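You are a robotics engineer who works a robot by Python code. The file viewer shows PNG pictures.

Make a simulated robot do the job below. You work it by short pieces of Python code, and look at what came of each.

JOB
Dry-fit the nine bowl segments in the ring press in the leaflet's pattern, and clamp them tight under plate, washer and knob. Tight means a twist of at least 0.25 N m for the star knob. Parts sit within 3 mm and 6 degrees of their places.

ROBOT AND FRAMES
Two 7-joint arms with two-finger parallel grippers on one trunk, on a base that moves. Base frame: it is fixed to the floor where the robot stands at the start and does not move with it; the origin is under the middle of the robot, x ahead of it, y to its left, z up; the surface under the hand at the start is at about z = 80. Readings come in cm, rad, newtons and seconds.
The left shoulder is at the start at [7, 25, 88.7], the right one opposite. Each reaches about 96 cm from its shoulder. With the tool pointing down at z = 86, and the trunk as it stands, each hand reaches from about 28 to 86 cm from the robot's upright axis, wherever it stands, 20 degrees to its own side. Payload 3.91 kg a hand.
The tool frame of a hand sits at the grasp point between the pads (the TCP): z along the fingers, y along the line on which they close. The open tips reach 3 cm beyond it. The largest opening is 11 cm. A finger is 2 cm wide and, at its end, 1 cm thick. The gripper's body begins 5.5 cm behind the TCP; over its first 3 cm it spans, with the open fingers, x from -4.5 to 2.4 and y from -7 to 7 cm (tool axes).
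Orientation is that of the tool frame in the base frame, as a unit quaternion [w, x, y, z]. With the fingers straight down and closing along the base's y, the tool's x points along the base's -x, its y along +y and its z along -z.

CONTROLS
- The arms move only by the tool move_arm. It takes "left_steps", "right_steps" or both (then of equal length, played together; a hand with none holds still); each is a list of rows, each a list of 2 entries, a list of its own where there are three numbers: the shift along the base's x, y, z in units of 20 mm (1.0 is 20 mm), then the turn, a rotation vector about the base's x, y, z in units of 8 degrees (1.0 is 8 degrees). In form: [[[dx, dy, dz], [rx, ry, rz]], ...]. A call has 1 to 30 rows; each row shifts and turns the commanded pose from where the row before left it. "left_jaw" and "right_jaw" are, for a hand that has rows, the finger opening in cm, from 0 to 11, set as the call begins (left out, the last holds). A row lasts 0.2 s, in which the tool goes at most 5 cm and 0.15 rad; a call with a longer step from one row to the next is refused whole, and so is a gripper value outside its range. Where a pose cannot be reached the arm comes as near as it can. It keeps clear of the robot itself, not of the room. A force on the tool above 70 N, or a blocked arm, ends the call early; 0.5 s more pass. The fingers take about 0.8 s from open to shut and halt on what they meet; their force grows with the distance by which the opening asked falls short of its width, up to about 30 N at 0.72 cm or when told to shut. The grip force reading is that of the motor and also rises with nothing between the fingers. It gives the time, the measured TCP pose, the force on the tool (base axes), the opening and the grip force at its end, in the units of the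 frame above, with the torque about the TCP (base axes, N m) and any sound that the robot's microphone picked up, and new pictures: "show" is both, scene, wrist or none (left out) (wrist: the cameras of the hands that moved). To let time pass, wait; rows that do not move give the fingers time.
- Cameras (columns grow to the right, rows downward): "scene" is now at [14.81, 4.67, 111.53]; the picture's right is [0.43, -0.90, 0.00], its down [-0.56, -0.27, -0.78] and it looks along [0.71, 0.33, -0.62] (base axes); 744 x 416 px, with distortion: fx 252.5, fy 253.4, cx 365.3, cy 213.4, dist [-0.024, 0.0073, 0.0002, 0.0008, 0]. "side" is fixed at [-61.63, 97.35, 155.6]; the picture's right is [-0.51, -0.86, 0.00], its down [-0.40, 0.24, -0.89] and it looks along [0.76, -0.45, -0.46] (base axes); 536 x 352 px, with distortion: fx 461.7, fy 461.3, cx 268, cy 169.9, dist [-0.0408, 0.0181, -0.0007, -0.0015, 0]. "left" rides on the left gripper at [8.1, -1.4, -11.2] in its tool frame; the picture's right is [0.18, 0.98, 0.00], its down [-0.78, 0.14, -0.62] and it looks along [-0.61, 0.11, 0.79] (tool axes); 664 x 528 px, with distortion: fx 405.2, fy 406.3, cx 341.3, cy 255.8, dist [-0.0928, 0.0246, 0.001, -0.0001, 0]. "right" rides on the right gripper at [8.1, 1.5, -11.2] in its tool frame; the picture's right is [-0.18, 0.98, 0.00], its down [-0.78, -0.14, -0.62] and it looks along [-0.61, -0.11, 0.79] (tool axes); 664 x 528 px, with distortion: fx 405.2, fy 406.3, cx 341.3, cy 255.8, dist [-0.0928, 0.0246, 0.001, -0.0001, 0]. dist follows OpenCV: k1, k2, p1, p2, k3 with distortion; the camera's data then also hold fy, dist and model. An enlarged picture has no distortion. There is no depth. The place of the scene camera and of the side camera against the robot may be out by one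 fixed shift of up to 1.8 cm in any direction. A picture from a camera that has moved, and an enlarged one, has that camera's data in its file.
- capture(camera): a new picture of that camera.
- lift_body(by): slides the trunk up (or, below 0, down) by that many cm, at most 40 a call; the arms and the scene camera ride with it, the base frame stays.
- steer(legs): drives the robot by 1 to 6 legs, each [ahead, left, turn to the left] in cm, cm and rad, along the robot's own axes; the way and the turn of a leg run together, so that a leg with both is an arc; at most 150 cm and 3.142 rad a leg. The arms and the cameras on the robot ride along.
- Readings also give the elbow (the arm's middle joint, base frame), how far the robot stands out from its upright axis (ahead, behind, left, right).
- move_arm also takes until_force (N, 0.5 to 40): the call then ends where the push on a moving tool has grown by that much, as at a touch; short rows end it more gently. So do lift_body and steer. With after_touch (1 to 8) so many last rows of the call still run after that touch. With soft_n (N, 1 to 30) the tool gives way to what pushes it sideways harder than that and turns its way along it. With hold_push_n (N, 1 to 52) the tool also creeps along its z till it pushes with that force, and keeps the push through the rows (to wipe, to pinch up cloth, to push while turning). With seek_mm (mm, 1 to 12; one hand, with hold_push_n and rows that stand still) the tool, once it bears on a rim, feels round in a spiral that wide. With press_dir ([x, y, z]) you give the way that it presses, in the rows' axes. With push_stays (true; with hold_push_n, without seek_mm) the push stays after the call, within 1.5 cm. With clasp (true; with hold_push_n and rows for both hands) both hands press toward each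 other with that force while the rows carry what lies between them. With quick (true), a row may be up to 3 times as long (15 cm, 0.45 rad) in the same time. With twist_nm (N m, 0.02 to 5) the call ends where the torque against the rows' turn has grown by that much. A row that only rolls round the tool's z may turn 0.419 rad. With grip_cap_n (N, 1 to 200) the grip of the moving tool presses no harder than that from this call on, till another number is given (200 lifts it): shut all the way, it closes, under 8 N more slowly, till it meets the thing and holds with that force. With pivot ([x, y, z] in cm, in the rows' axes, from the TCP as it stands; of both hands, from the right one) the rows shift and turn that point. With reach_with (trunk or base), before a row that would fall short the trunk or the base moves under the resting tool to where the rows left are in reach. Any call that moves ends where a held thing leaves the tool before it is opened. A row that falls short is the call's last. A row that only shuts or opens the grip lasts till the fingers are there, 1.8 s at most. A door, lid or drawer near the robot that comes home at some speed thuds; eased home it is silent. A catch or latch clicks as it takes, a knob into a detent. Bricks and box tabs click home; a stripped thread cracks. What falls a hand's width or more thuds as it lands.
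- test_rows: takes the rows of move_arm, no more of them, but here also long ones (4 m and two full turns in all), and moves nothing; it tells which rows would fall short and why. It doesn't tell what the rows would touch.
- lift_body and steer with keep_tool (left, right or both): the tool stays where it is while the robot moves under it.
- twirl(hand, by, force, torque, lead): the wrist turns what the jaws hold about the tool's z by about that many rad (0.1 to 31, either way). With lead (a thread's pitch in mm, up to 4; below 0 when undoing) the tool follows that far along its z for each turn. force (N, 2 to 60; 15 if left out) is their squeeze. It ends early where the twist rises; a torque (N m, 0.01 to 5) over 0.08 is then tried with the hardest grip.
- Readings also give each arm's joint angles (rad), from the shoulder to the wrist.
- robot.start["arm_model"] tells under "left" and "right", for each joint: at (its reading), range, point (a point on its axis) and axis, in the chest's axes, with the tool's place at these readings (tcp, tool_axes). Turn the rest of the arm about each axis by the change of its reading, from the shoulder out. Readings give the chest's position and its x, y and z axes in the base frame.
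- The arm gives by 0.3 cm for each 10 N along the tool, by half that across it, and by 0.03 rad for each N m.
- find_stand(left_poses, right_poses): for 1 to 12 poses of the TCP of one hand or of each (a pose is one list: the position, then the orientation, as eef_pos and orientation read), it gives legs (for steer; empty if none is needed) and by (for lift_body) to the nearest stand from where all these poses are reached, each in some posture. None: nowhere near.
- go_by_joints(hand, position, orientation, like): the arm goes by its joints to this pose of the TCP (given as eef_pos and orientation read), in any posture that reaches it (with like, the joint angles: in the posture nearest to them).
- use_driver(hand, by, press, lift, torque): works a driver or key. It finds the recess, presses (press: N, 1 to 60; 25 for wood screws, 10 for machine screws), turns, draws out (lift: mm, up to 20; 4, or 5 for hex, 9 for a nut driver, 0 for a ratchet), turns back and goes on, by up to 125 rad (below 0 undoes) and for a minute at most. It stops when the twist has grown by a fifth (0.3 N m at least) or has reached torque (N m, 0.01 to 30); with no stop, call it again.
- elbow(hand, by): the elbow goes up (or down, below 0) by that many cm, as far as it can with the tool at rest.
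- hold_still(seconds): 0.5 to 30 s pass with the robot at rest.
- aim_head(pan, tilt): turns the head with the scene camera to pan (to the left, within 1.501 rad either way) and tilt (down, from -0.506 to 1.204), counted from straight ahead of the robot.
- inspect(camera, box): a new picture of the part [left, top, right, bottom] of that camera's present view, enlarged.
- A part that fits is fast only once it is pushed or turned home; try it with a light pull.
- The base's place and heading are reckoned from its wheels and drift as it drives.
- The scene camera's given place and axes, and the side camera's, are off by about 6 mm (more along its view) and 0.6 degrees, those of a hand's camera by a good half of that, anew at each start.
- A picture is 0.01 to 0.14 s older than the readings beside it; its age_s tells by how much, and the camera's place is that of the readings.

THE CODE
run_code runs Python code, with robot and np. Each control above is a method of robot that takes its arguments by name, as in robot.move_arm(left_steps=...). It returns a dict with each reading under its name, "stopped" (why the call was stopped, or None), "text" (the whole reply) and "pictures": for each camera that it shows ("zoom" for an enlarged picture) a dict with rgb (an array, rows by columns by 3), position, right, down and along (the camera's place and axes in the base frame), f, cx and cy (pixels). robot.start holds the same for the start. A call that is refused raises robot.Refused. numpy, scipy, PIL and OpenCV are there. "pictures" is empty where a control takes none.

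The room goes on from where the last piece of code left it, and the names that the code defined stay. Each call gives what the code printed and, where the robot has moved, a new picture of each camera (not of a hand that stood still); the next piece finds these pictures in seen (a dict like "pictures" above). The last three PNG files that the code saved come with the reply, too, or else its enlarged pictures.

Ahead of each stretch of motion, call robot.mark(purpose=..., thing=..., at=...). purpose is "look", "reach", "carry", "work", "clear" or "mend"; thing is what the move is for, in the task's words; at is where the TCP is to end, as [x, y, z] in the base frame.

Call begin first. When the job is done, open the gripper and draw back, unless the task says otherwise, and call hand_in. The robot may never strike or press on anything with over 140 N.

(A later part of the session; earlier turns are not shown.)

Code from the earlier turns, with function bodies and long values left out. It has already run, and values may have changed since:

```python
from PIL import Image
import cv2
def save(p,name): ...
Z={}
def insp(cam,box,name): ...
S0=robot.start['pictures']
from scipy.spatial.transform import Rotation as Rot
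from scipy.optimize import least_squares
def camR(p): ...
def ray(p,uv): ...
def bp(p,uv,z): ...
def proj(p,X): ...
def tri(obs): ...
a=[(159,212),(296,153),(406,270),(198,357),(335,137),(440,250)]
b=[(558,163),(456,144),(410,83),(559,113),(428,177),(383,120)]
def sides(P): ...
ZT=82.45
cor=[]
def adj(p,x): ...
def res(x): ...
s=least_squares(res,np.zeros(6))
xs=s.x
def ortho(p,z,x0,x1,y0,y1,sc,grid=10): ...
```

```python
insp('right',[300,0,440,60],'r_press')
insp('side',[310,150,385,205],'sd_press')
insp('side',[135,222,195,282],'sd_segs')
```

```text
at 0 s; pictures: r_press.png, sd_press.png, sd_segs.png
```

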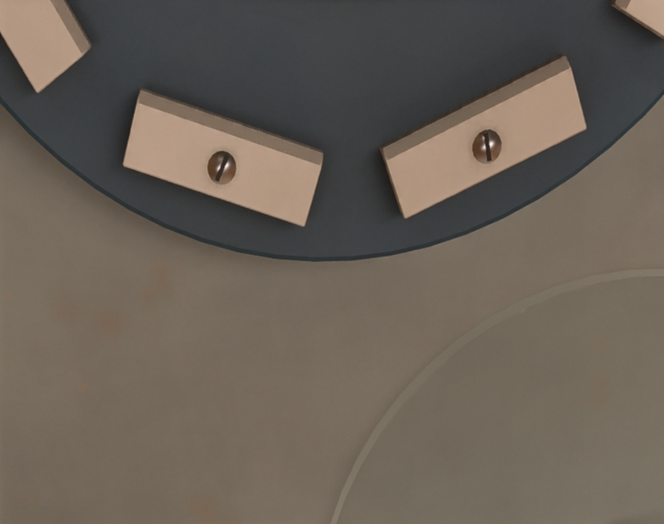

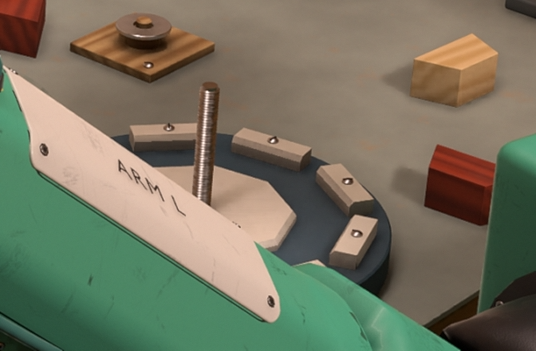

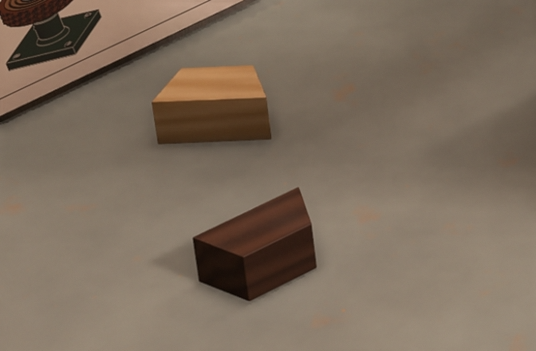

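```python
T20=np.tan(np.radians(20))
def segpts(x,y,th,z0=80.0,H=2.4,Ri=4.5,Ro=7.0):
    # th: outward normal (deg); order: outer -t, outer +t, inner +t, inner -t ; top 0-3, bottom 4-7
    n=np.array([np.cos(np.radians(th)),np.sin(np.radians(th))]);t=np.array([-n[1],n[0]]);w=(Ro-Ri)/2
    q=[n*w-t*Ro*T20,n*w+t*Ro*T20,-n*w+t*Ri*T20,-n*w-t*Ri*T20]
    return np.array([[x+k[0],y+k[1],z0+H] for k in q]+[[x+k[0],y+k[1],z0] for k in q])
camof={'leaf':'scene','segsR':'scene','plate':'scene','scrap':'scene','s_l2':'scene','s_d3':'scene','pr_a':'scene','pr_b':'scene','pr_c':'scene','press':'scene','segsL':'scene','s_knob':'scene',
'r_light':'right','r_washer':'right','r_press':'right','r_plate':'right','l_dark':'left','l_light':'left','l_red':'left','sd_press':'side','sd_segs':'side','sideL':'side'}
sob={ # name: list of (img, top corner list, bottom list)
'L1':[('r_light',a[:4],a[4:]),('segsR',b[:4],b[4:]+[(525,199)]),('sd_press',[(415,59),(462,69),(497,54),(471,34)],[(412,96),(457,106),(493,89)])],
'L2':[('s_l2',[(159,231),(278,123),(400,118),(218,290)],[(265,358)])],
'L3':[('l_light',[(289,145),(480,363),(306,458),(184,328)],[(228,117),(129,294)]),('sd_segs',[(152,101),(267,97),(254,66),(181,68)],[(157,144),(271,139)])],
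'R1':[('segsR',[(171,216),(240,200),(293,351),(198,312)],[(152,251),(176,344),(266,383)])],
'R2':[('r_washer',[(467,308),(526,380),(464,471),(370,455)],[(465,275)]),('plate',[(455,176),(437,146),(493,131),(545,151)],[(446,218),(532,193),(427,186)])],
'R3':[('l_red',[(163,289),(297,201),(442,270),(233,402)],[(194,207),(325,120),(465,189)]),('scrap',[(542,72),(565,85),(618,79),(622,60)],[(569,122),(622,113)])],
'D1':[('l_dark',[(298,118),(513,82),(486,207),(355,227)],[(302,101),(508,68)]),('scrap',[(155,274),(52,266),(103,238),(166,242)],[(71,306),(172,314)])],
'D2':[('l_dark',[(152,319),(258,308),(224,496),(135,440)],[(163,294),(265,283)]),('scrap',[(289,233),(237,229),(317,183),(340,206)],[(250,268)])],
'D3':[('s_d3',[(153,197),(251,128),(426,159),(269,220)],[(231,285),(343,306),(494,246)]),('sd_segs',[(193,237),(244,257),(311,224),(299,187)],[(199,281),(249,301),(316,267)])]}
xc={'scene':xs.copy(),'side':np.r_[xs[:3],0,0,0],'left':np.zeros(6),'right':np.zeros(6)}
def A(n): return adj(Z[n],xc[camof[n]])
def initseg(P):
    s=sides(P);i=np.argmax(s);m1=(P[i]+P[(i+1)%4])/2;m2=(P[(i+2)%4]+P[(i+3)%4])/2
    d=m1-m2;return np.r_[(m1+m2)[:2]/2,np.degrees(np.arctan2(d[1],d[0]))]
SEG={};sobs=[]
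for k,L in sob.items():
    for j,(n,top,bot) in enumerate(L):
        P=bp(A(n),top,82.45);s0=initseg(P)
        if j==0: SEG[k]=s0
        uv=proj(A(n),segpts(*s0))
        for u in top: sobs.append((k,n,int(np.argmin(np.linalg.norm(uv[:4]-u,axis=1))),u))
        for u in bot: sobs.append((k,n,4+int(np.argmin(np.linalg.norm(uv[4:]-u,axis=1))),u))
pobs=[('pr_b','to',0,1,(326,55)),('pr_b','to',0,-1,(478,73)),('pr_b','bi',0,1,(319,113)),('pr_b','bi',0,-1,(472,131)),('pr_b','cb',0,1,(319,96)),('pr_b','cb',0,-1,(476,115)),('pr_b','ct',0,1,(321,82)),('pr_b','ct',0,-1,(477,100)),
('pr_b','to',1,-1,(248,62)),('pr_b','to',1,1,(113,110)),('pr_b','bi',1,-1,(272,116)),('pr_b','bi',1,1,(137,167)),
('pr_b','to',-1,1,(556,102)),('pr_b','to',-1,-1,(681,188)),('pr_b','bi',-1,1,(516,147)),('pr_b','bi',-1,-1,(641,237)),
('pr_a','to',4,-1,(74,222)),('pr_a','to',4,1,(253,322)),('pr_a','bo',4,1,(253,346)),('pr_a','bo',4,-1,(77,245)),
('pr_a','to',5,-1,(368,343)),('pr_a','to',5,1,(580,313)),('pr_a','bo',5,-1,(369,368)),('pr_a','bo',5,1,(574,338)),('pr_a','to',6,-1,(669,263)),('pr_a','bo',6,-1,(663,287)),
('pr_c','to',7,-1,(499,181)),('pr_c','to',7,1,(461,62)),('pr_c','bo',7,-1,(492,204)),('pr_c','bi',7,-1,(438,203)),('pr_c','to',6,-1,(409,365)),('pr_c','to',6,1,(491,251)),
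('r_press','to',-1,-1,(123,165)),('r_press','to',-1,1,(305,226)),('r_press','cb',-1,-1,(140,90)),('r_press','cb',-1,1,(323,152)),('r_press','ct',-1,-1,(137,103)),('r_press','ct',-1,1,(321,165)),('r_press','to',0,-1,(404,218)),('r_press','to',0,1,(587,127)),('r_press','ct',0,-1,(386,160)),('r_press','ct',0,1,(570,69)),
('pr_a','nt',4,0,(336,151)),('pr_a','nt',5,0,(490,132)),('pr_a','nt',6,0,(570,40)),('pr_a','nb',4,0,(336,178)),('pr_a','nb',5,0,(493,157)),('pr_a','nc',4,0,(336,170)),('pr_a','nc',5,0,(494,150)),
('pr_b','nt',0,0,(320,175)),('pr_b','nt',-1,0,(450,193)),('pr_b','nt',-2,0,(551,270)),('pr_b','nt',1,0,(204,221)),('pr_b','nt',2,0,(157,314)),
('pr_b','rod',0,0,(387,87)),('sd_press','rod',0,0,(210,85))]
pn=['cx','cy','phi','zb','Rb0','Rb1','L','hb','c','cz','Rn','hn','cn','cnz','zrod']
pp0=np.array([39,10.7,14,81.8,7.1,8.5,1.8,0.8,0.25,0.25,4.4,0.4,0.25,0.25,89.])
def ppt(pp,kind,k,s):
    cx,cy,phi,zb,Rb0,Rb1,L,hb,c,cz,Rn,hn,cn,cnz,zrod=pp
    an=np.radians(phi+40*k);c20=np.cos(np.radians(20))
    if kind=='rod': return np.array([cx,cy,zrod])
    if kind[0]=='n':
        an+=np.radians(20);r,h={'nt':((Rn-cn)/c20,hn),'nb':(Rn/c20,0),'nc':(Rn/c20,hn-cnz)}[kind];t=0
    else:
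        r,h={'to':(Rb1,hb),'bo':(Rb1,0),'bi':(Rb0,0),'cb':(Rb0,hb-cz),'ct':(Rb0+c,hb)}[kind];t=s*L
    return np.array([cx+r*np.cos(an)-t*np.sin(an),cy+r*np.sin(an)+t*np.cos(an),zb+h])
names=list(SEG);cams=['scene','side','left','right']
def unpack(v):
    return {c:v[6*i:6*i+6] for i,c in enumerate(cams)},{k:v[24+3*i:27+3*i] for i,k in enumerate(names)},v[51:66],v[66:70]
def res(v):
    C,S,pp,dm=unpack(v);r=[];Q={n:adj(Z[n],C[camof[n]]) for n in set([o[1] for o in sobs]+[o[0] for o in pobs])}
    for k,n,i,u in sobs: r+=list((proj(Q[n],segpts(*S[k],*dm)[i])[0]-u)/1.5)
    for n,kind,k,s,u in pobs: r+=list((proj(Q[n],ppt(pp,kind,k,s))[0]-u)/1.5)
    for c in cams:
        r+=list(C[c][:3]/(1.2 if c in('scene','side') else 0.25))+list(C[c][3:]/(0.007 if c in('scene','side') else 0.004))
    r.append((dm[0]-80)/0.3)
    return np.array(r)
v0=np.r_[np.concatenate([xc[c] for c in cams]),np.concatenate([SEG[k] for k in names]),pp0,80,2.4,4.5,7.0]
s=least_squares(res,v0,loss='soft_l1',x_scale='jac',max_nfev=30)
xc,SEG,PP,DM=unpack(s.x)
for c in cams: print(c,xc[c][:3],np.degrees(xc[c][3:]))
for k in names: print(k,SEG[k])
print(dict(zip(pn,PP.round(2))));print(DM,np.sqrt(np.mean(s.fun**2)),np.abs(s.fun).max())
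```

```text
scene [ 0.75 -0.55 -1.25] [ 0.1   0.19 -0.04]
side [ 0.16 -0.41 -1.  ] [-0.01 -0.02 -0.28]
left [0.05 0.05 0.15] [0.06 0.03 0.1 ]
right [-0.09 -0.01 -0.01] [0.05 0.1  0.01]
L1 [ 45.47 -13.13   8.73]
L2 [ 27.42  37.88 -81.36]
L3 [ 40.54  70.75 152.94]
R1 [ 35.1   -3.99 -71.49]
R2 [  63.96    4.09 -131.63]
R3 [68.78 41.47 46.39]
D1 [  41.93   50.45 -161.51]
D2 [48.45 45.71 86.01]
D3 [29.46 72.37 11.03]
{'cx': np.float64(38.95), 'cy': np.float64(10.65), 'phi': np.float64(13.64), 'zb': np.float64(81.74), 'Rb0': np.float64(7.25), 'Rb1': np.float64(8.58), 'L': np.float64(1.99), 'hb': np.float64(0.85), 'c': np.float64(0.21), 'cz': np.float64(0.3), 'Rn': np.float64(4.56), 'hn': np.float64(0.55), 'cn': np.float64(0.21), 'cnz': np.float64(0.3), 'zrod': np.float64(89.18)}
[79.93  2.32  4.49  7.04] 0.4990382323720959 2.317313403608542
at 0 s; pictures: none, as the robot has not moved
```

```python
insp('side',[295,5,385,95],'sd_grip');camof['sd_grip']='side'
insp('side',[195,165,305,255],'sd_arb');camof['sd_arb']='side'
insp('scene',[75,120,225,255],'s_arb');camof['s_arb']='scene'
```

```text
at 0 s; pictures: sd_grip.png, sd_arb.png, s_arb.png
```

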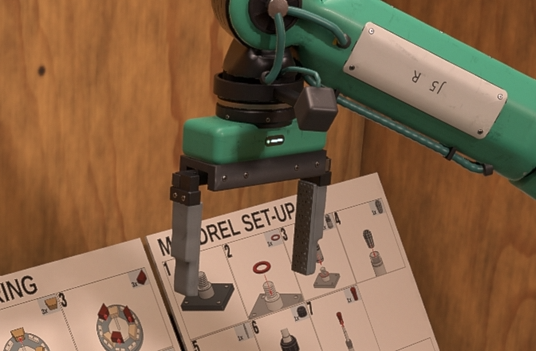

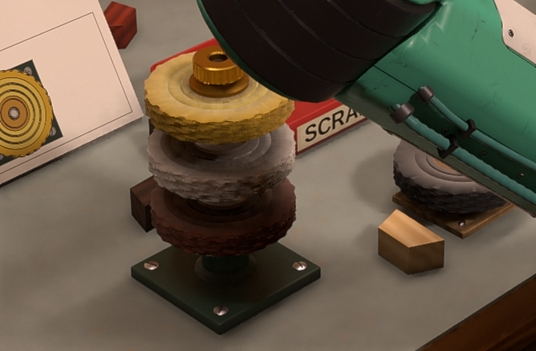

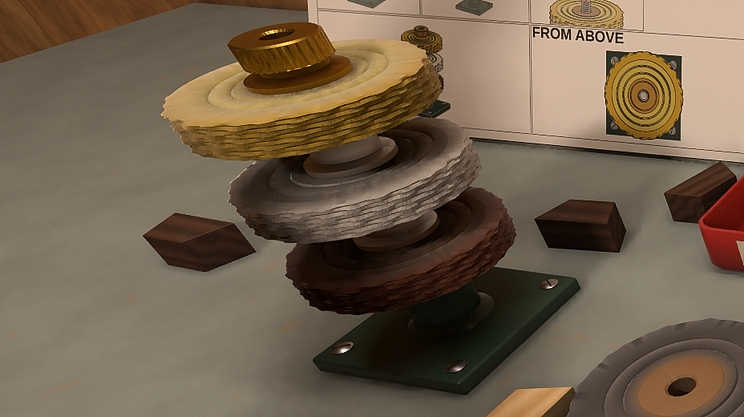

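```python
X,e=tri([(A('s_arb'),(276,34)),(A('sd_arb'),(218,55))]);print('arbor top',X,e)
print('base',bp(A('s_arb'),[(341,348),(456,367),(548,284)],80.7),bp(A('sd_arb'),[(151,266),(220,311),(299,266)],80.7))
for z in (93,93.5,94,94.5,95):
    P=bp(A('s_arb'),[(161,112),(220,126),(300,116),(380,90),(429,58),(380,40)],z);print(z,np.linalg.norm(P[:,:2]-X[:2],axis=1))
for k in cams: Z[k+'0']=S0[k];camof[k+'0']=k
print('buff leaflet top right',tri([(A('scene0'),(283,36)),(A('side0'),(183,106))]))
print('buff leaflet top left',tri([(A('scene0'),(125,37)),(A('side0'),(48,146))]))
print('buff bottom',bp(A('left0'),[(277,159),(659,139)],80.2))
print('ring leaflet bottom',bp(A('scene0'),[(369,172),(562,192),(567,192),(740,212)],80.2))
print('ring top right',tri([(A('scene0'),(596,40)),(A('sd_grip'),(140,237))]))
print('tray',bp(A('left0'),[(75,55),(235,36),(259,188)],83.0),bp(A('scrap'),[(285,272),(425,130),(686,155),(600,314)],83.0))
for z in (83,83.5,84,84.5): print('wheel',bp(A('s_l2'),[(638,117),(385,190),(470,52),(560,300)],z))
print('wheelbase',bp(A('segsL'),[(490,378),(600,401),(650,315)],80.5))
print('hub',tri([(A('r_plate'),(327,319)),(A('plate'),(216,148))]))
print('washerpeg',tri([(A('r_washer'),(234,256)),(A('plate'),(588,245)),(A('sd_press'),(143,20))]))
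insp('right',[110,215,180,275],'r_knob');camof['r_knob']='right'
insp('side',[345,115,380,140],'sd_knob');camof['sd_knob']='side'
insp('scene',[465,195,515,232],'s_washer');camof['s_washer']='scene'
```

```text
arbor top [32.03 50.07 97.74] [0.05 0.05]
base [[27.55 53.35 80.7 ]
 [29.31 45.96 80.7 ]
 [36.57 47.83 80.7 ]] [[34.95 54.49 80.7 ]
 [27.77 52.75 80.7 ]
 [29.56 45.53 80.7 ]]
93 [10.42  5.92  3.07  4.51  8.91 13.04]
93.5 [ 9.    4.81  1.71  3.32  7.62 11.34]
94 [7.67 3.99 0.96 2.52 6.46 9.67]
94.5 [6.51 3.67 1.84 2.51 5.55 8.03]
95 [5.6  3.97 3.22 3.3  5.01 6.47]
buff leaflet top right (array([ 69.  ,  49.44, 106.37]), array([0.11, 0.11]))
buff leaflet top left (array([ 58.29,  90.22, 106.3 ]), array([0.04, 0.04]))
buff bottom [[54.6  45.57 80.2 ]
 [44.06 86.81 80.2 ]]
ring leaflet bottom [[ 64.38  26.14  80.2 ]
 [ 74.18 -15.07  80.2 ]
 [ 74.64 -16.06  80.2 ]
 [ 80.71 -45.45  80.2 ]]
ring top right (array([ 88.84, -11.75, 106.26]), array([0.02, 0.02]))
tray [[46.02 26.56 83.  ]
 [42.28 41.11 83.  ]
 [56.96 44.19 83.  ]] [[43.37 41.2  83.  ]
 [57.28 44.56 83.  ]
 [60.76 30.13 83.  ]
 [46.6  26.62 83.  ]]
wheel [[32.07 31.29 83.  ]
 [28.13 34.59 83.  ]
 [31.98 36.47 83.  ]
 [27.57 28.87 83.  ]]
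wheel [[31.77 30.79 83.5 ]
 [27.9  34.04 83.5 ]
 [31.68 35.87 83.5 ]
 [27.35 28.42 83.5 ]]
wheel [[31.46 30.29 84.  ]
 [27.67 33.48 84.  ]
 [31.38 35.28 84.  ]
 [27.13 27.96 84.  ]]
wheel [[31.16 29.79 84.5 ]
 [27.44 32.92 84.5 ]
 [31.08 34.69 84.5 ]
 [26.91 27.51 84.5 ]]
wheelbase [[27.42 32.98 80.5 ]
 [28.96 25.82 80.5 ]
 [35.65 27.57 80.5 ]]
hub (array([57.44, 15.17, 83.2 ]), array([0.02, 0.02]))
washerpeg (array([58.81, -1.  , 81.88]), array([0.03, 0.02, 0.01]))
at 0 s; pictures: r_knob.png, sd_knob.png, s_washer.png
```

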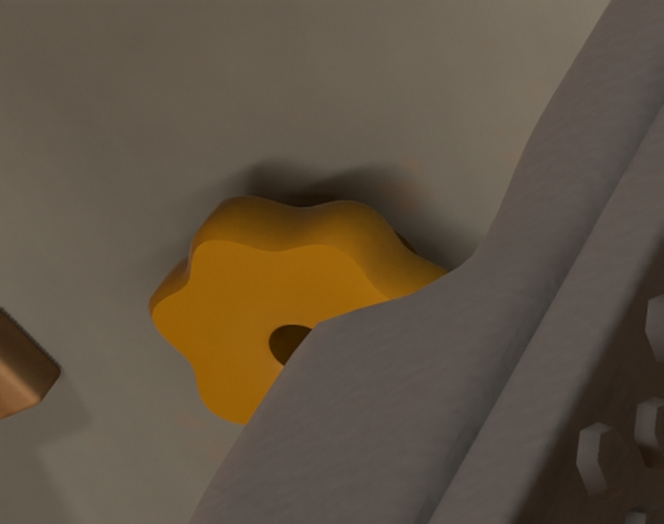

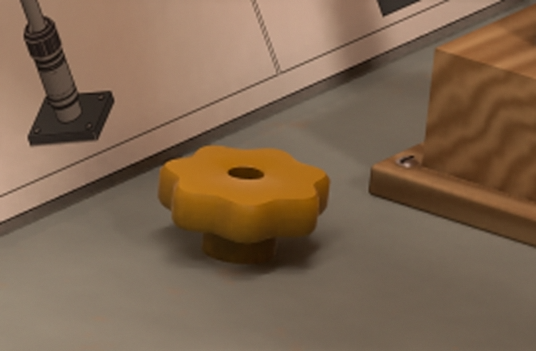

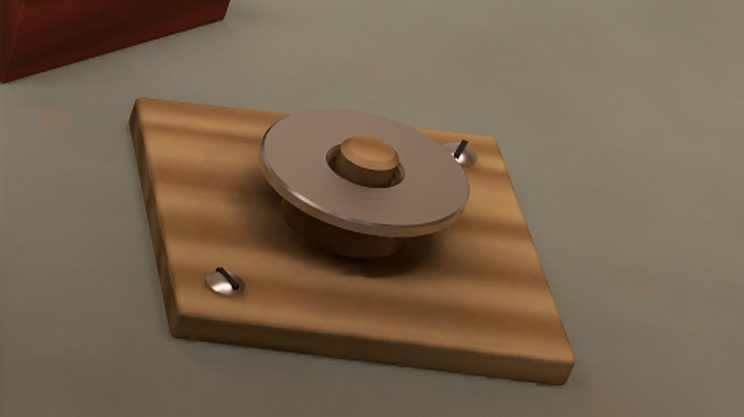

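```python
def q2R(q): return Rot.from_quat([q[1],q[2],q[3],q[0]]).as_matrix()
def R2q(R):
    q=Rot.from_matrix(R).as_quat();return [q[3],q[0],q[1],q[2]]
def boxedges(lo,hi):
    c=np.array([[x,y,z] for x in(lo[0],hi[0]) for y in(lo[1],hi[1]) for z in(lo[2],hi[2])],float)
    return [(c[i],c[j]) for i in range(8) for j in range(i) if bin(i^j).count('1')==1]
def draw(p,edges,im=None,col=(0,255,0),sc=1):
    if im is None: im=cv2.resize(np.ascontiguousarray(p['rgb']).astype(np.uint8),None,fx=sc,fy=sc,interpolation=cv2.INTER_CUBIC)
    for e0,e1 in edges:
        uv=(proj(p,np.linspace(e0,e1,8))+0.5)*sc-0.5
        if np.abs(uv).max()>1e4: continue
        cv2.polylines(im,[np.round(uv*16).astype(np.int32)],False,col,1,cv2.LINE_AA,4)
    return im
st=robot.start
Rr=q2R(st['right_orientation']);pr=np.array(st['right_eef_pos'])
E=boxedges((-2.4,-6,-7),(2.4,6,-5.5))+boxedges((-4.5,-5,-10),(2.4,5,-7.3))+boxedges((-1,5.5,-5),(1,7,3))+boxedges((-1,-7,-5),(1,-5.5,3))
Ew=[(pr+Rr@e0,pr+Rr@e1) for e0,e1 in E]
Image.fromarray(draw(A('sd_grip'),Ew,sc=3)[100:1000,400:1200]).save('g1.png')
Image.fromarray(draw(A('right0'),Ew,sc=2)).save('g2.png')
```

```text
at 0 s; pictures: g1.png, g2.png
```

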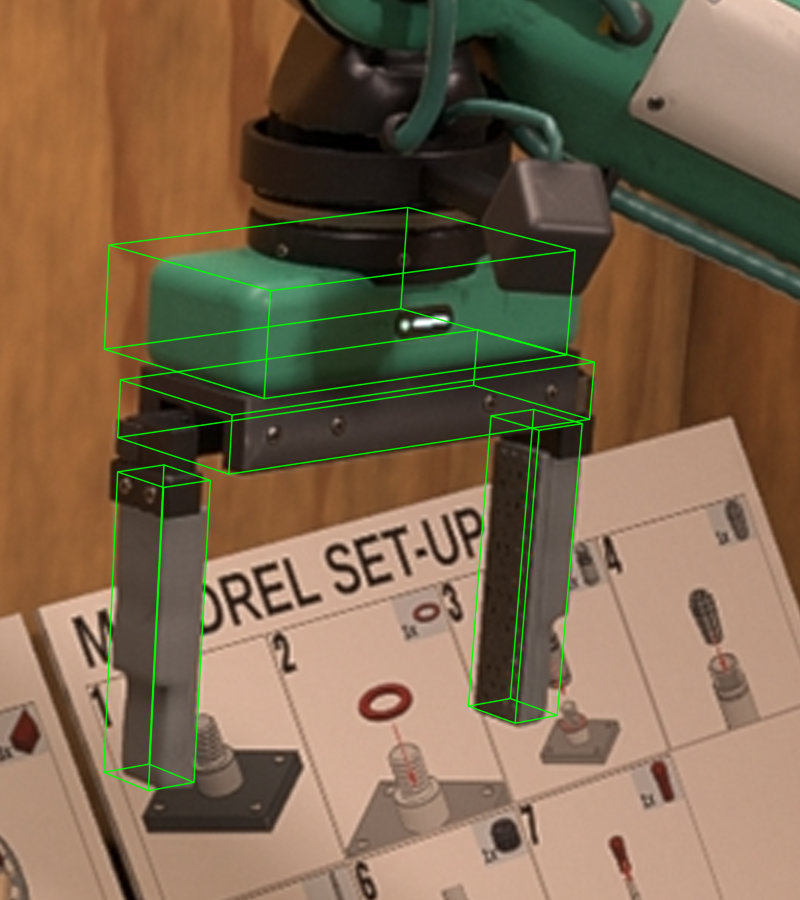

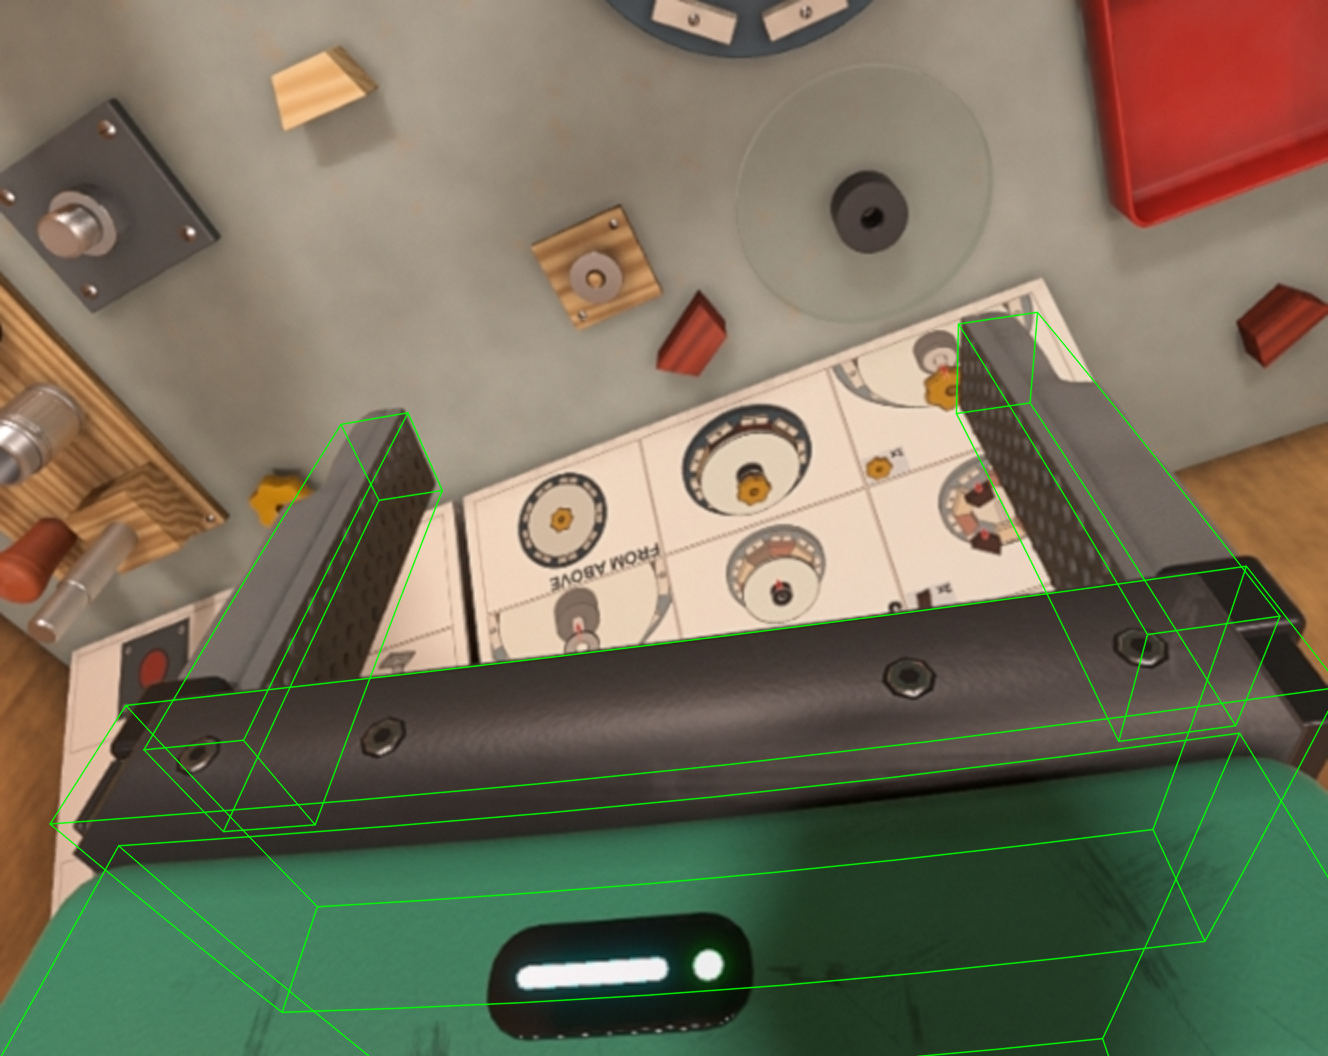

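```python
from scipy.interpolate import BSpline
R0=np.diag([-1.,1,-1])
def Rz(d): return Rot.from_euler('z',d,degrees=True).as_matrix()
def ori(psi,tilt=0):
    # tilt>0: the hand's body leans away from the camera side
    return Rz(psi)@Rot.from_euler('y',tilt,degrees=True).as_matrix()@R0
def yawof(R): return np.degrees(np.arctan2(-R[0,1],R[1,1]))
def curve(ctrl,n=400):
    c=np.array(ctrl,float);k=min(2 if len(c)>4 else 3,len(c)-1)
    t=np.r_[np.zeros(k),np.linspace(0,1,len(c)-k+1),np.ones(k)]
    return BSpline(t,c,k)(np.linspace(0,1,n))
def timeit(C,vmax=4.2,wmax=8.0,N=None,nmin=3):
    d=np.diff(C,axis=0);ds=np.maximum(np.linalg.norm(d[:,:3],axis=1)/vmax,np.hypot(d[:,3],d[:,4])/wmax)+1e-9
    s=np.r_[0,np.cumsum(ds)]
    if N is None: N=max(nmin,int(np.ceil(s[-1]+2.3)))
    w=np.ones(N);i=np.arange(N)
    w=np.minimum(np.minimum((i+0.8)/2.5,(N-i-0.35)/3.0),1)
    u=np.r_[0,np.cumsum(w)]/w.sum()*s[-1]
    return np.array([np.interp(u,s,C[:,j]) for j in range(5)]).T
def torows(W,Rstart=None):
    rows=[];Rs=[ori(*w[3:]) for w in W]
    if Rstart is not None:
        e=Rot.from_matrix(Rstart@Rs[0].T).as_rotvec()
        Rs=[Rot.from_rotvec(e*(1-i/(len(W)-1))).as_matrix()@R for i,R in enumerate(Rs)]
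    for i in range(1,len(W)):
        rows.append([((W[i,:3]-W[i-1,:3])/2).tolist(),(np.degrees(Rot.from_matrix(Rs[i]@Rs[i-1].T).as_rotvec())/8).tolist()])
    return rows
def boxpts(lo,hi,st=0.7):
    g=[np.linspace(l,h,max(2,int((h-l)/st)+1)) for l,h in zip(lo,hi)]
    return np.array(np.meshgrid(*g)).reshape(3,-1).T
def handpts(h,gap):
    g=gap/2;cy=-1.4 if h=='left' else 1.5
    P={'fing':np.vstack([boxpts((-1,g,0.5),(1,g+1,3),.4),boxpts((-1,-g-1,0.5),(1,-g,3),.4),boxpts((-1,g,-5.5),(1,g+1.5,0.5)),boxpts((-1,-g-1.5,-5.5),(1,-g,0.5))]),
    'body':boxpts((-4.5,-5.8,-10),(2.5,5.8,-5.5)),'cam':boxpts((4,cy-2,-15),(11.3,cy+2,-10))}
    w=boxpts((-5,-5,-24),(5,5,-10),1);P['wrist']=w[np.hypot(w[:,0],w[:,1])<=5.01]
    return P
def dcyl(P,x,y,r,z):
    a=np.hypot(P[:,0]-x,P[:,1]-y)-r;b=P[:,2]-z
    return np.hypot(np.maximum(a,0),np.maximum(b,0))+np.minimum(np.maximum(a,b),0)
def dquad(P,o,a,b):
    o,a,b=map(np.array,(o,a,b));u=a-o;v=b-o
    s=np.clip((P-o)@u/(u@u),0,1);t=np.clip((P-o)@v/(v@v),0,1)
    return np.linalg.norm(P-o-s[:,None]*u-t[:,None]*v,axis=1)-0.15
ENV={'arbor':lambda P:np.minimum(dcyl(P,32.05,50.1,5.2,95.5),dcyl(P,32.05,50.1,2.2,97.8)),'wheel':lambda P:dcyl(P,31.5,30.3,5.05,84.2),'rod':lambda P:dcyl(P,38.95,10.65,.5,89.2),
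'leafB':lambda P:dquad(P,(54.6,45.6,80),(44.06,86.8,80),(69,49.4,106.4)),'leafR':lambda P:dquad(P,(74.2,-15.1,80),(64.4,26.1,80),(88.8,-11.75,106.3)),'leafM':lambda P:dquad(P,(74.6,-16.1,80),(83.2,-57.5,80),(89.2,-13,106.3)),
'tray':lambda P:np.minimum(dquad(P,(43,41.2,83.1),(57.2,44.5,83.1),(46.4,26.6,83.1)),dquad(P,(43,41.2,83.1),(57.2,44.5,83.1),(43,41.2,80))),
'wall':lambda P:-(P[:,:2]-[81.5,35])@np.array([np.cos(.238),np.sin(.238)]),'mandrel':lambda P:dcyl(P,50,-30,3,88),'hub':lambda P:dcyl(P,57.44,15.17,2,83.3)}
def clear(h,W,gap=3.4,seg=False,lim=4):
    H=handpts(h,gap);out={}
    if seg: H['seg']=boxpts((-2.6,-1.3,1.8),(2.6,1.3,4.3))
    for i,w in enumerate(np.atleast_2d(W)):
        R=ori(*w[3:])
        for pn_,P in H.items():
            Q=P@R.T+w[:3]
            for en,f in ENV.items():
                d=f(Q).min()
                if d<lim and d<out.get((pn_,en),(99,))[0]: out[(pn_,en)]=(round(float(d),1),i)
    return out
RC=5.9
def slot(k):
    an=PP[2]+40*k;return np.array([PP[0]+RC*np.cos(np.radians(an)),PP[1]+RC*np.sin(np.radians(an)),an])
def gpose(x,y,z0,psi,tilt=0):
    tip=np.array([x,y,z0+1.2+abs(np.sin(np.radians(tilt)))*0.85]);return np.r_[tip-3*ori(psi,tilt)[:,2],psi,tilt]
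for h,k,psi,tl in [('right','L1',-81.3,0),('left','L2',8.6,0),('left','L2',8.6,-10),('left','L3',62.9,0),('right','R1',18.5,0),('right','R2',-41.6,0),('left','R3',-43.6,0),('left','R3',-43.6,15),('left','R3',-43.6,20),('left','R3',136.4,0),('left','D1',-71.5,0),('left','D1',-71.5,25),('left','D1',-71.5,30),('left','D1',-71.5,35),('left','D1',-71.5,40),('left','D2',-4,0),('left','D3',-79,0),('left','D3',101,0)]:
    print(k,psi,tl,clear(h,gpose(*SEG[k][:2],79.95,psi,tl)))
W=timeit(curve([[49.81,5.85,116.78,0,0],[46,-11,102,-65,0],[45.47,-13.13,88.5,-81.3,0]]))
print(W);r=robot.test_rows(right_steps=torows(W));print(r['text'])
```

```text
L1 -81.3 0 {}
L2 8.6 0 {('fing', 'wheel'): (0.2, 0), ('body', 'arbor'): (0.7, 0), ('wrist', 'arbor'): (2.9, 0)}
L2 8.6 -10 {('fing', 'wheel'): (0.4, 0), ('body', 'arbor'): (1.4, 0)}
L3 62.9 0 {}
R1 18.5 0 {}
R2 -41.6 0 {('fing', 'leafR'): (2.8, 0), ('body', 'leafR'): (3.1, 0)}
R3 -43.6 0 {('body', 'wall'): (3.5, 0), ('cam', 'leafB'): (-0.1, 0), ('wrist', 'leafB'): (2.5, 0)}
R3 -43.6 15 {('body', 'wall'): (1.8, 0), ('cam', 'leafB'): (0.8, 0), ('wrist', 'wall'): (2.1, 0)}
R3 -43.6 20 {('body', 'leafR'): (3.5, 0), ('body', 'wall'): (1.3, 0), ('cam', 'leafB'): (1.9, 0), ('wrist', 'leafR'): (2.2, 0), ('wrist', 'wall'): (1.0, 0)}
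R3 136.4 0 {('cam', 'wall'): (1.9, 0), ('wrist', 'leafB'): (2.5, 0)}
D1 -71.5 0 {('fing', 'arbor'): (1.3, 0), ('body', 'arbor'): (-1.5, 0), ('cam', 'arbor'): (1.0, 0), ('wrist', 'arbor'): (0.1, 0)}
D1 -71.5 25 {('fing', 'arbor'): (1.7, 0), ('body', 'arbor'): (0.3, 0), ('cam', 'arbor'): (1.4, 0), ('wrist', 'arbor'): (2.6, 0)}
D1 -71.5 30 {('fing', 'arbor'): (1.8, 0), ('body', 'arbor'): (0.9, 0), ('body', 'tray'): (3.6, 0), ('cam', 'arbor'): (1.9, 0), ('wrist', 'arbor'): (3.5, 0)}
D1 -71.5 35 {('fing', 'arbor'): (1.9, 0), ('body', 'arbor'): (1.5, 0), ('body', 'tray'): (2.8, 0), ('cam', 'arbor'): (2.4, 0)}
D1 -71.5 40 {('fing', 'arbor'): (1.9, 0), ('body', 'arbor'): (2.1, 0), ('body', 'tray'): (2.1, 0), ('cam', 'arbor'): (2.9, 0)}
D2 -4 0 {('fing', 'tray'): (0.1, 0), ('cam', 'arbor'): (0.8, 0)}
D3 -79 0 {}
D3 101 0 {}
[[ 49.81   5.85 116.78   0.     0.  ]
 [ 49.66   5.2  116.21  -2.51   0.  ]
 [ 49.33   3.75 114.89  -8.14   0.  ]
 [ 48.88   1.74 112.98 -15.98   0.  ]
 [ 48.43  -0.24 110.98 -23.81   0.  ]
 [ 47.99  -2.2  108.87 -31.64   0.  ]
 [ 47.55  -4.13 106.61 -39.47   0.  ]
 [ 47.12  -6.02 104.17 -47.3    0.  ]
 [ 46.7   -7.86 101.5  -55.13   0.  ]
 [ 46.29  -9.63  98.5  -62.97   0.  ]
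 [ 45.91 -11.28  95.   -70.79   0.  ]
 [ 45.63 -12.46  91.57 -76.98   0.  ]
 [ 45.51 -12.98  89.38 -80.19   0.  ]
 [ 45.47 -13.13  88.5  -81.3    0.  ]]
every row is in reach
at 0 s; pictures: scene, side
```

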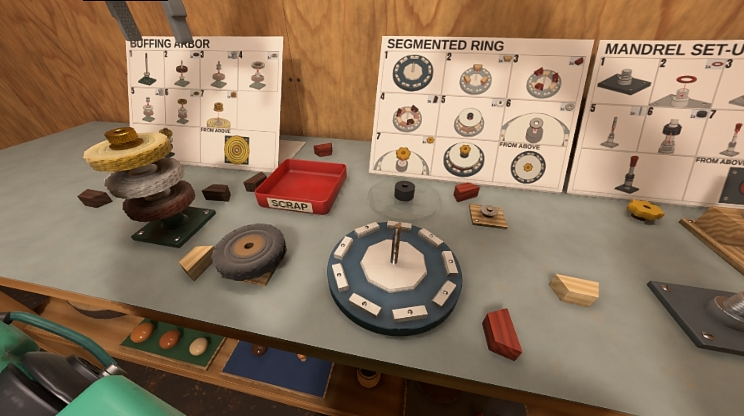

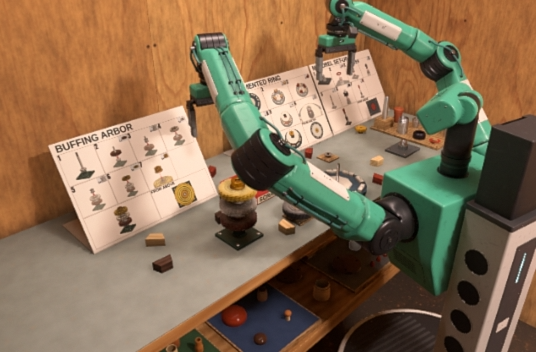

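```python
def test(h,wp):
    r=robot.test_rows(**{h+'_steps':torows(np.array(wp,float))});return r['text']
L0=[42.75,50.56,110.37,0,0];Rr0=[49.81,5.85,116.78,0,0]
def sp(k,z,psi,t=0): return [*slot(k)[:2],z,psi,t]
def gp(n,z,psi,t=0): return [*SEG[n][:2],z,psi,t]
print('L3',test('left',[L0,gp('L3',84.2,62.9),gp('L3',95,62.9),[43,50,101,55,0],sp(3,96,43.6),sp(3,86,43.6),sp(3,93,43.6),gp('L2',90,8.6),gp('L2',84.2,8.6),gp('L2',92,8.6),sp(6,94,-16.4),sp(6,86,-16.4)]))
print('R3',test('left',[L0,[55,36,100,70,0],gp('R3',84.2,136.4),gp('R3',92,136.4),sp(1,95,143.6),sp(1,86,143.6)]))
print('R3b',test('left',[L0,[55,36,100,-20,0],gp('R3',84.2,-43.6,18),gp('R3',92,-43.6,18),sp(1,95,-36.4,18),sp(1,86,-36.4,18)]))
print('D1',test('left',[L0,gp('D1',92,-71.5,30),gp('D1',84.2,-71.5,30),gp('D1',92,-71.5,30),sp(5,95,-56.4,30),sp(5,86,-56.4,30)]))
print('D3',test('left',[L0,gp('D3',95,-79),gp('D3',84.2,-79),[43,50,101,-95,0],sp(8,95,-116.4),sp(8,86,-116.4)]))
print('D3b',test('left',[L0,gp('D3',95,101),gp('D3',84.2,101),[43,50,101,85,0],sp(8,95,63.6),sp(8,86,63.6)]))
print('R',test('right',[Rr0,gp('L1',84.2,-81.3),sp(0,92,-76.4),sp(0,86,-76.4),sp(0,92,-76.4),gp('R1',84.2,18.5),sp(7,86,23.6),gp('R2',84.2,-41.6),sp(4,96,-96.4),sp(4,86,-96.4)]))
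print('P',test('right',[Rr0,[57.4,15.2,84,0,0],[57.4,15.2,95,0,0],[39,10.6,95,0,0],[39,10.6,88,0,0],[39,10.6,95,0,0],[71.5,-28,84,-30,0],[39,10.6,95,0,0]]))
```

```text
L3 left hand would fall short: row 10, 11 (row 10: joint 2 at its end (1 is at the shoulder); short by 3.8 cm and 0.052 rad; another posture of the arm reaches the last pose; with reach_with the robot looks for a place from which the rows are in reach)
R3 left hand would fall short: row 4, 5 (row 4: joint 2, 7 at its end (1 is at the shoulder); short by 17.3 cm and 0.07 rad; another posture of the arm reaches the last pose; with reach_with the robot looks for a place from which the rows are in reach)
R3b left hand would fall short: row 4, 5 (row 4: the arm would meet the other arm; short by 6.7 cm and 0.017 rad; another posture of the arm reaches the last pose; with reach_with the robot looks for a place from which the rows are in reach)
D1 left hand would fall short: row 4, 5 (row 4: joint 2, 6 at its end (1 is at the shoulder); short by 10.0 cm and 0.07 rad; another posture of the arm reaches the last pose; with reach_with the robot looks for a place from which the rows are in reach)
D3 left hand would fall short: row 4, 5 (row 4: joint 2 at its end (1 is at the shoulder); short by 2.1 cm and 0.017 rad; another posture of the arm reaches the last pose; with reach_with the robot looks for a place from which the rows are in reach)
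D3b left hand would fall short: row 4, 5 (row 4: joint 2 at its end (1 is at the shoulder); short by 1.9 cm and 0.017 rad; another posture of the arm reaches the last pose; with reach_with the robot looks for a place from which the rows are in reach)
R every row is in reach
P every row is in reach
at 0 s; pictures: scene, side
```

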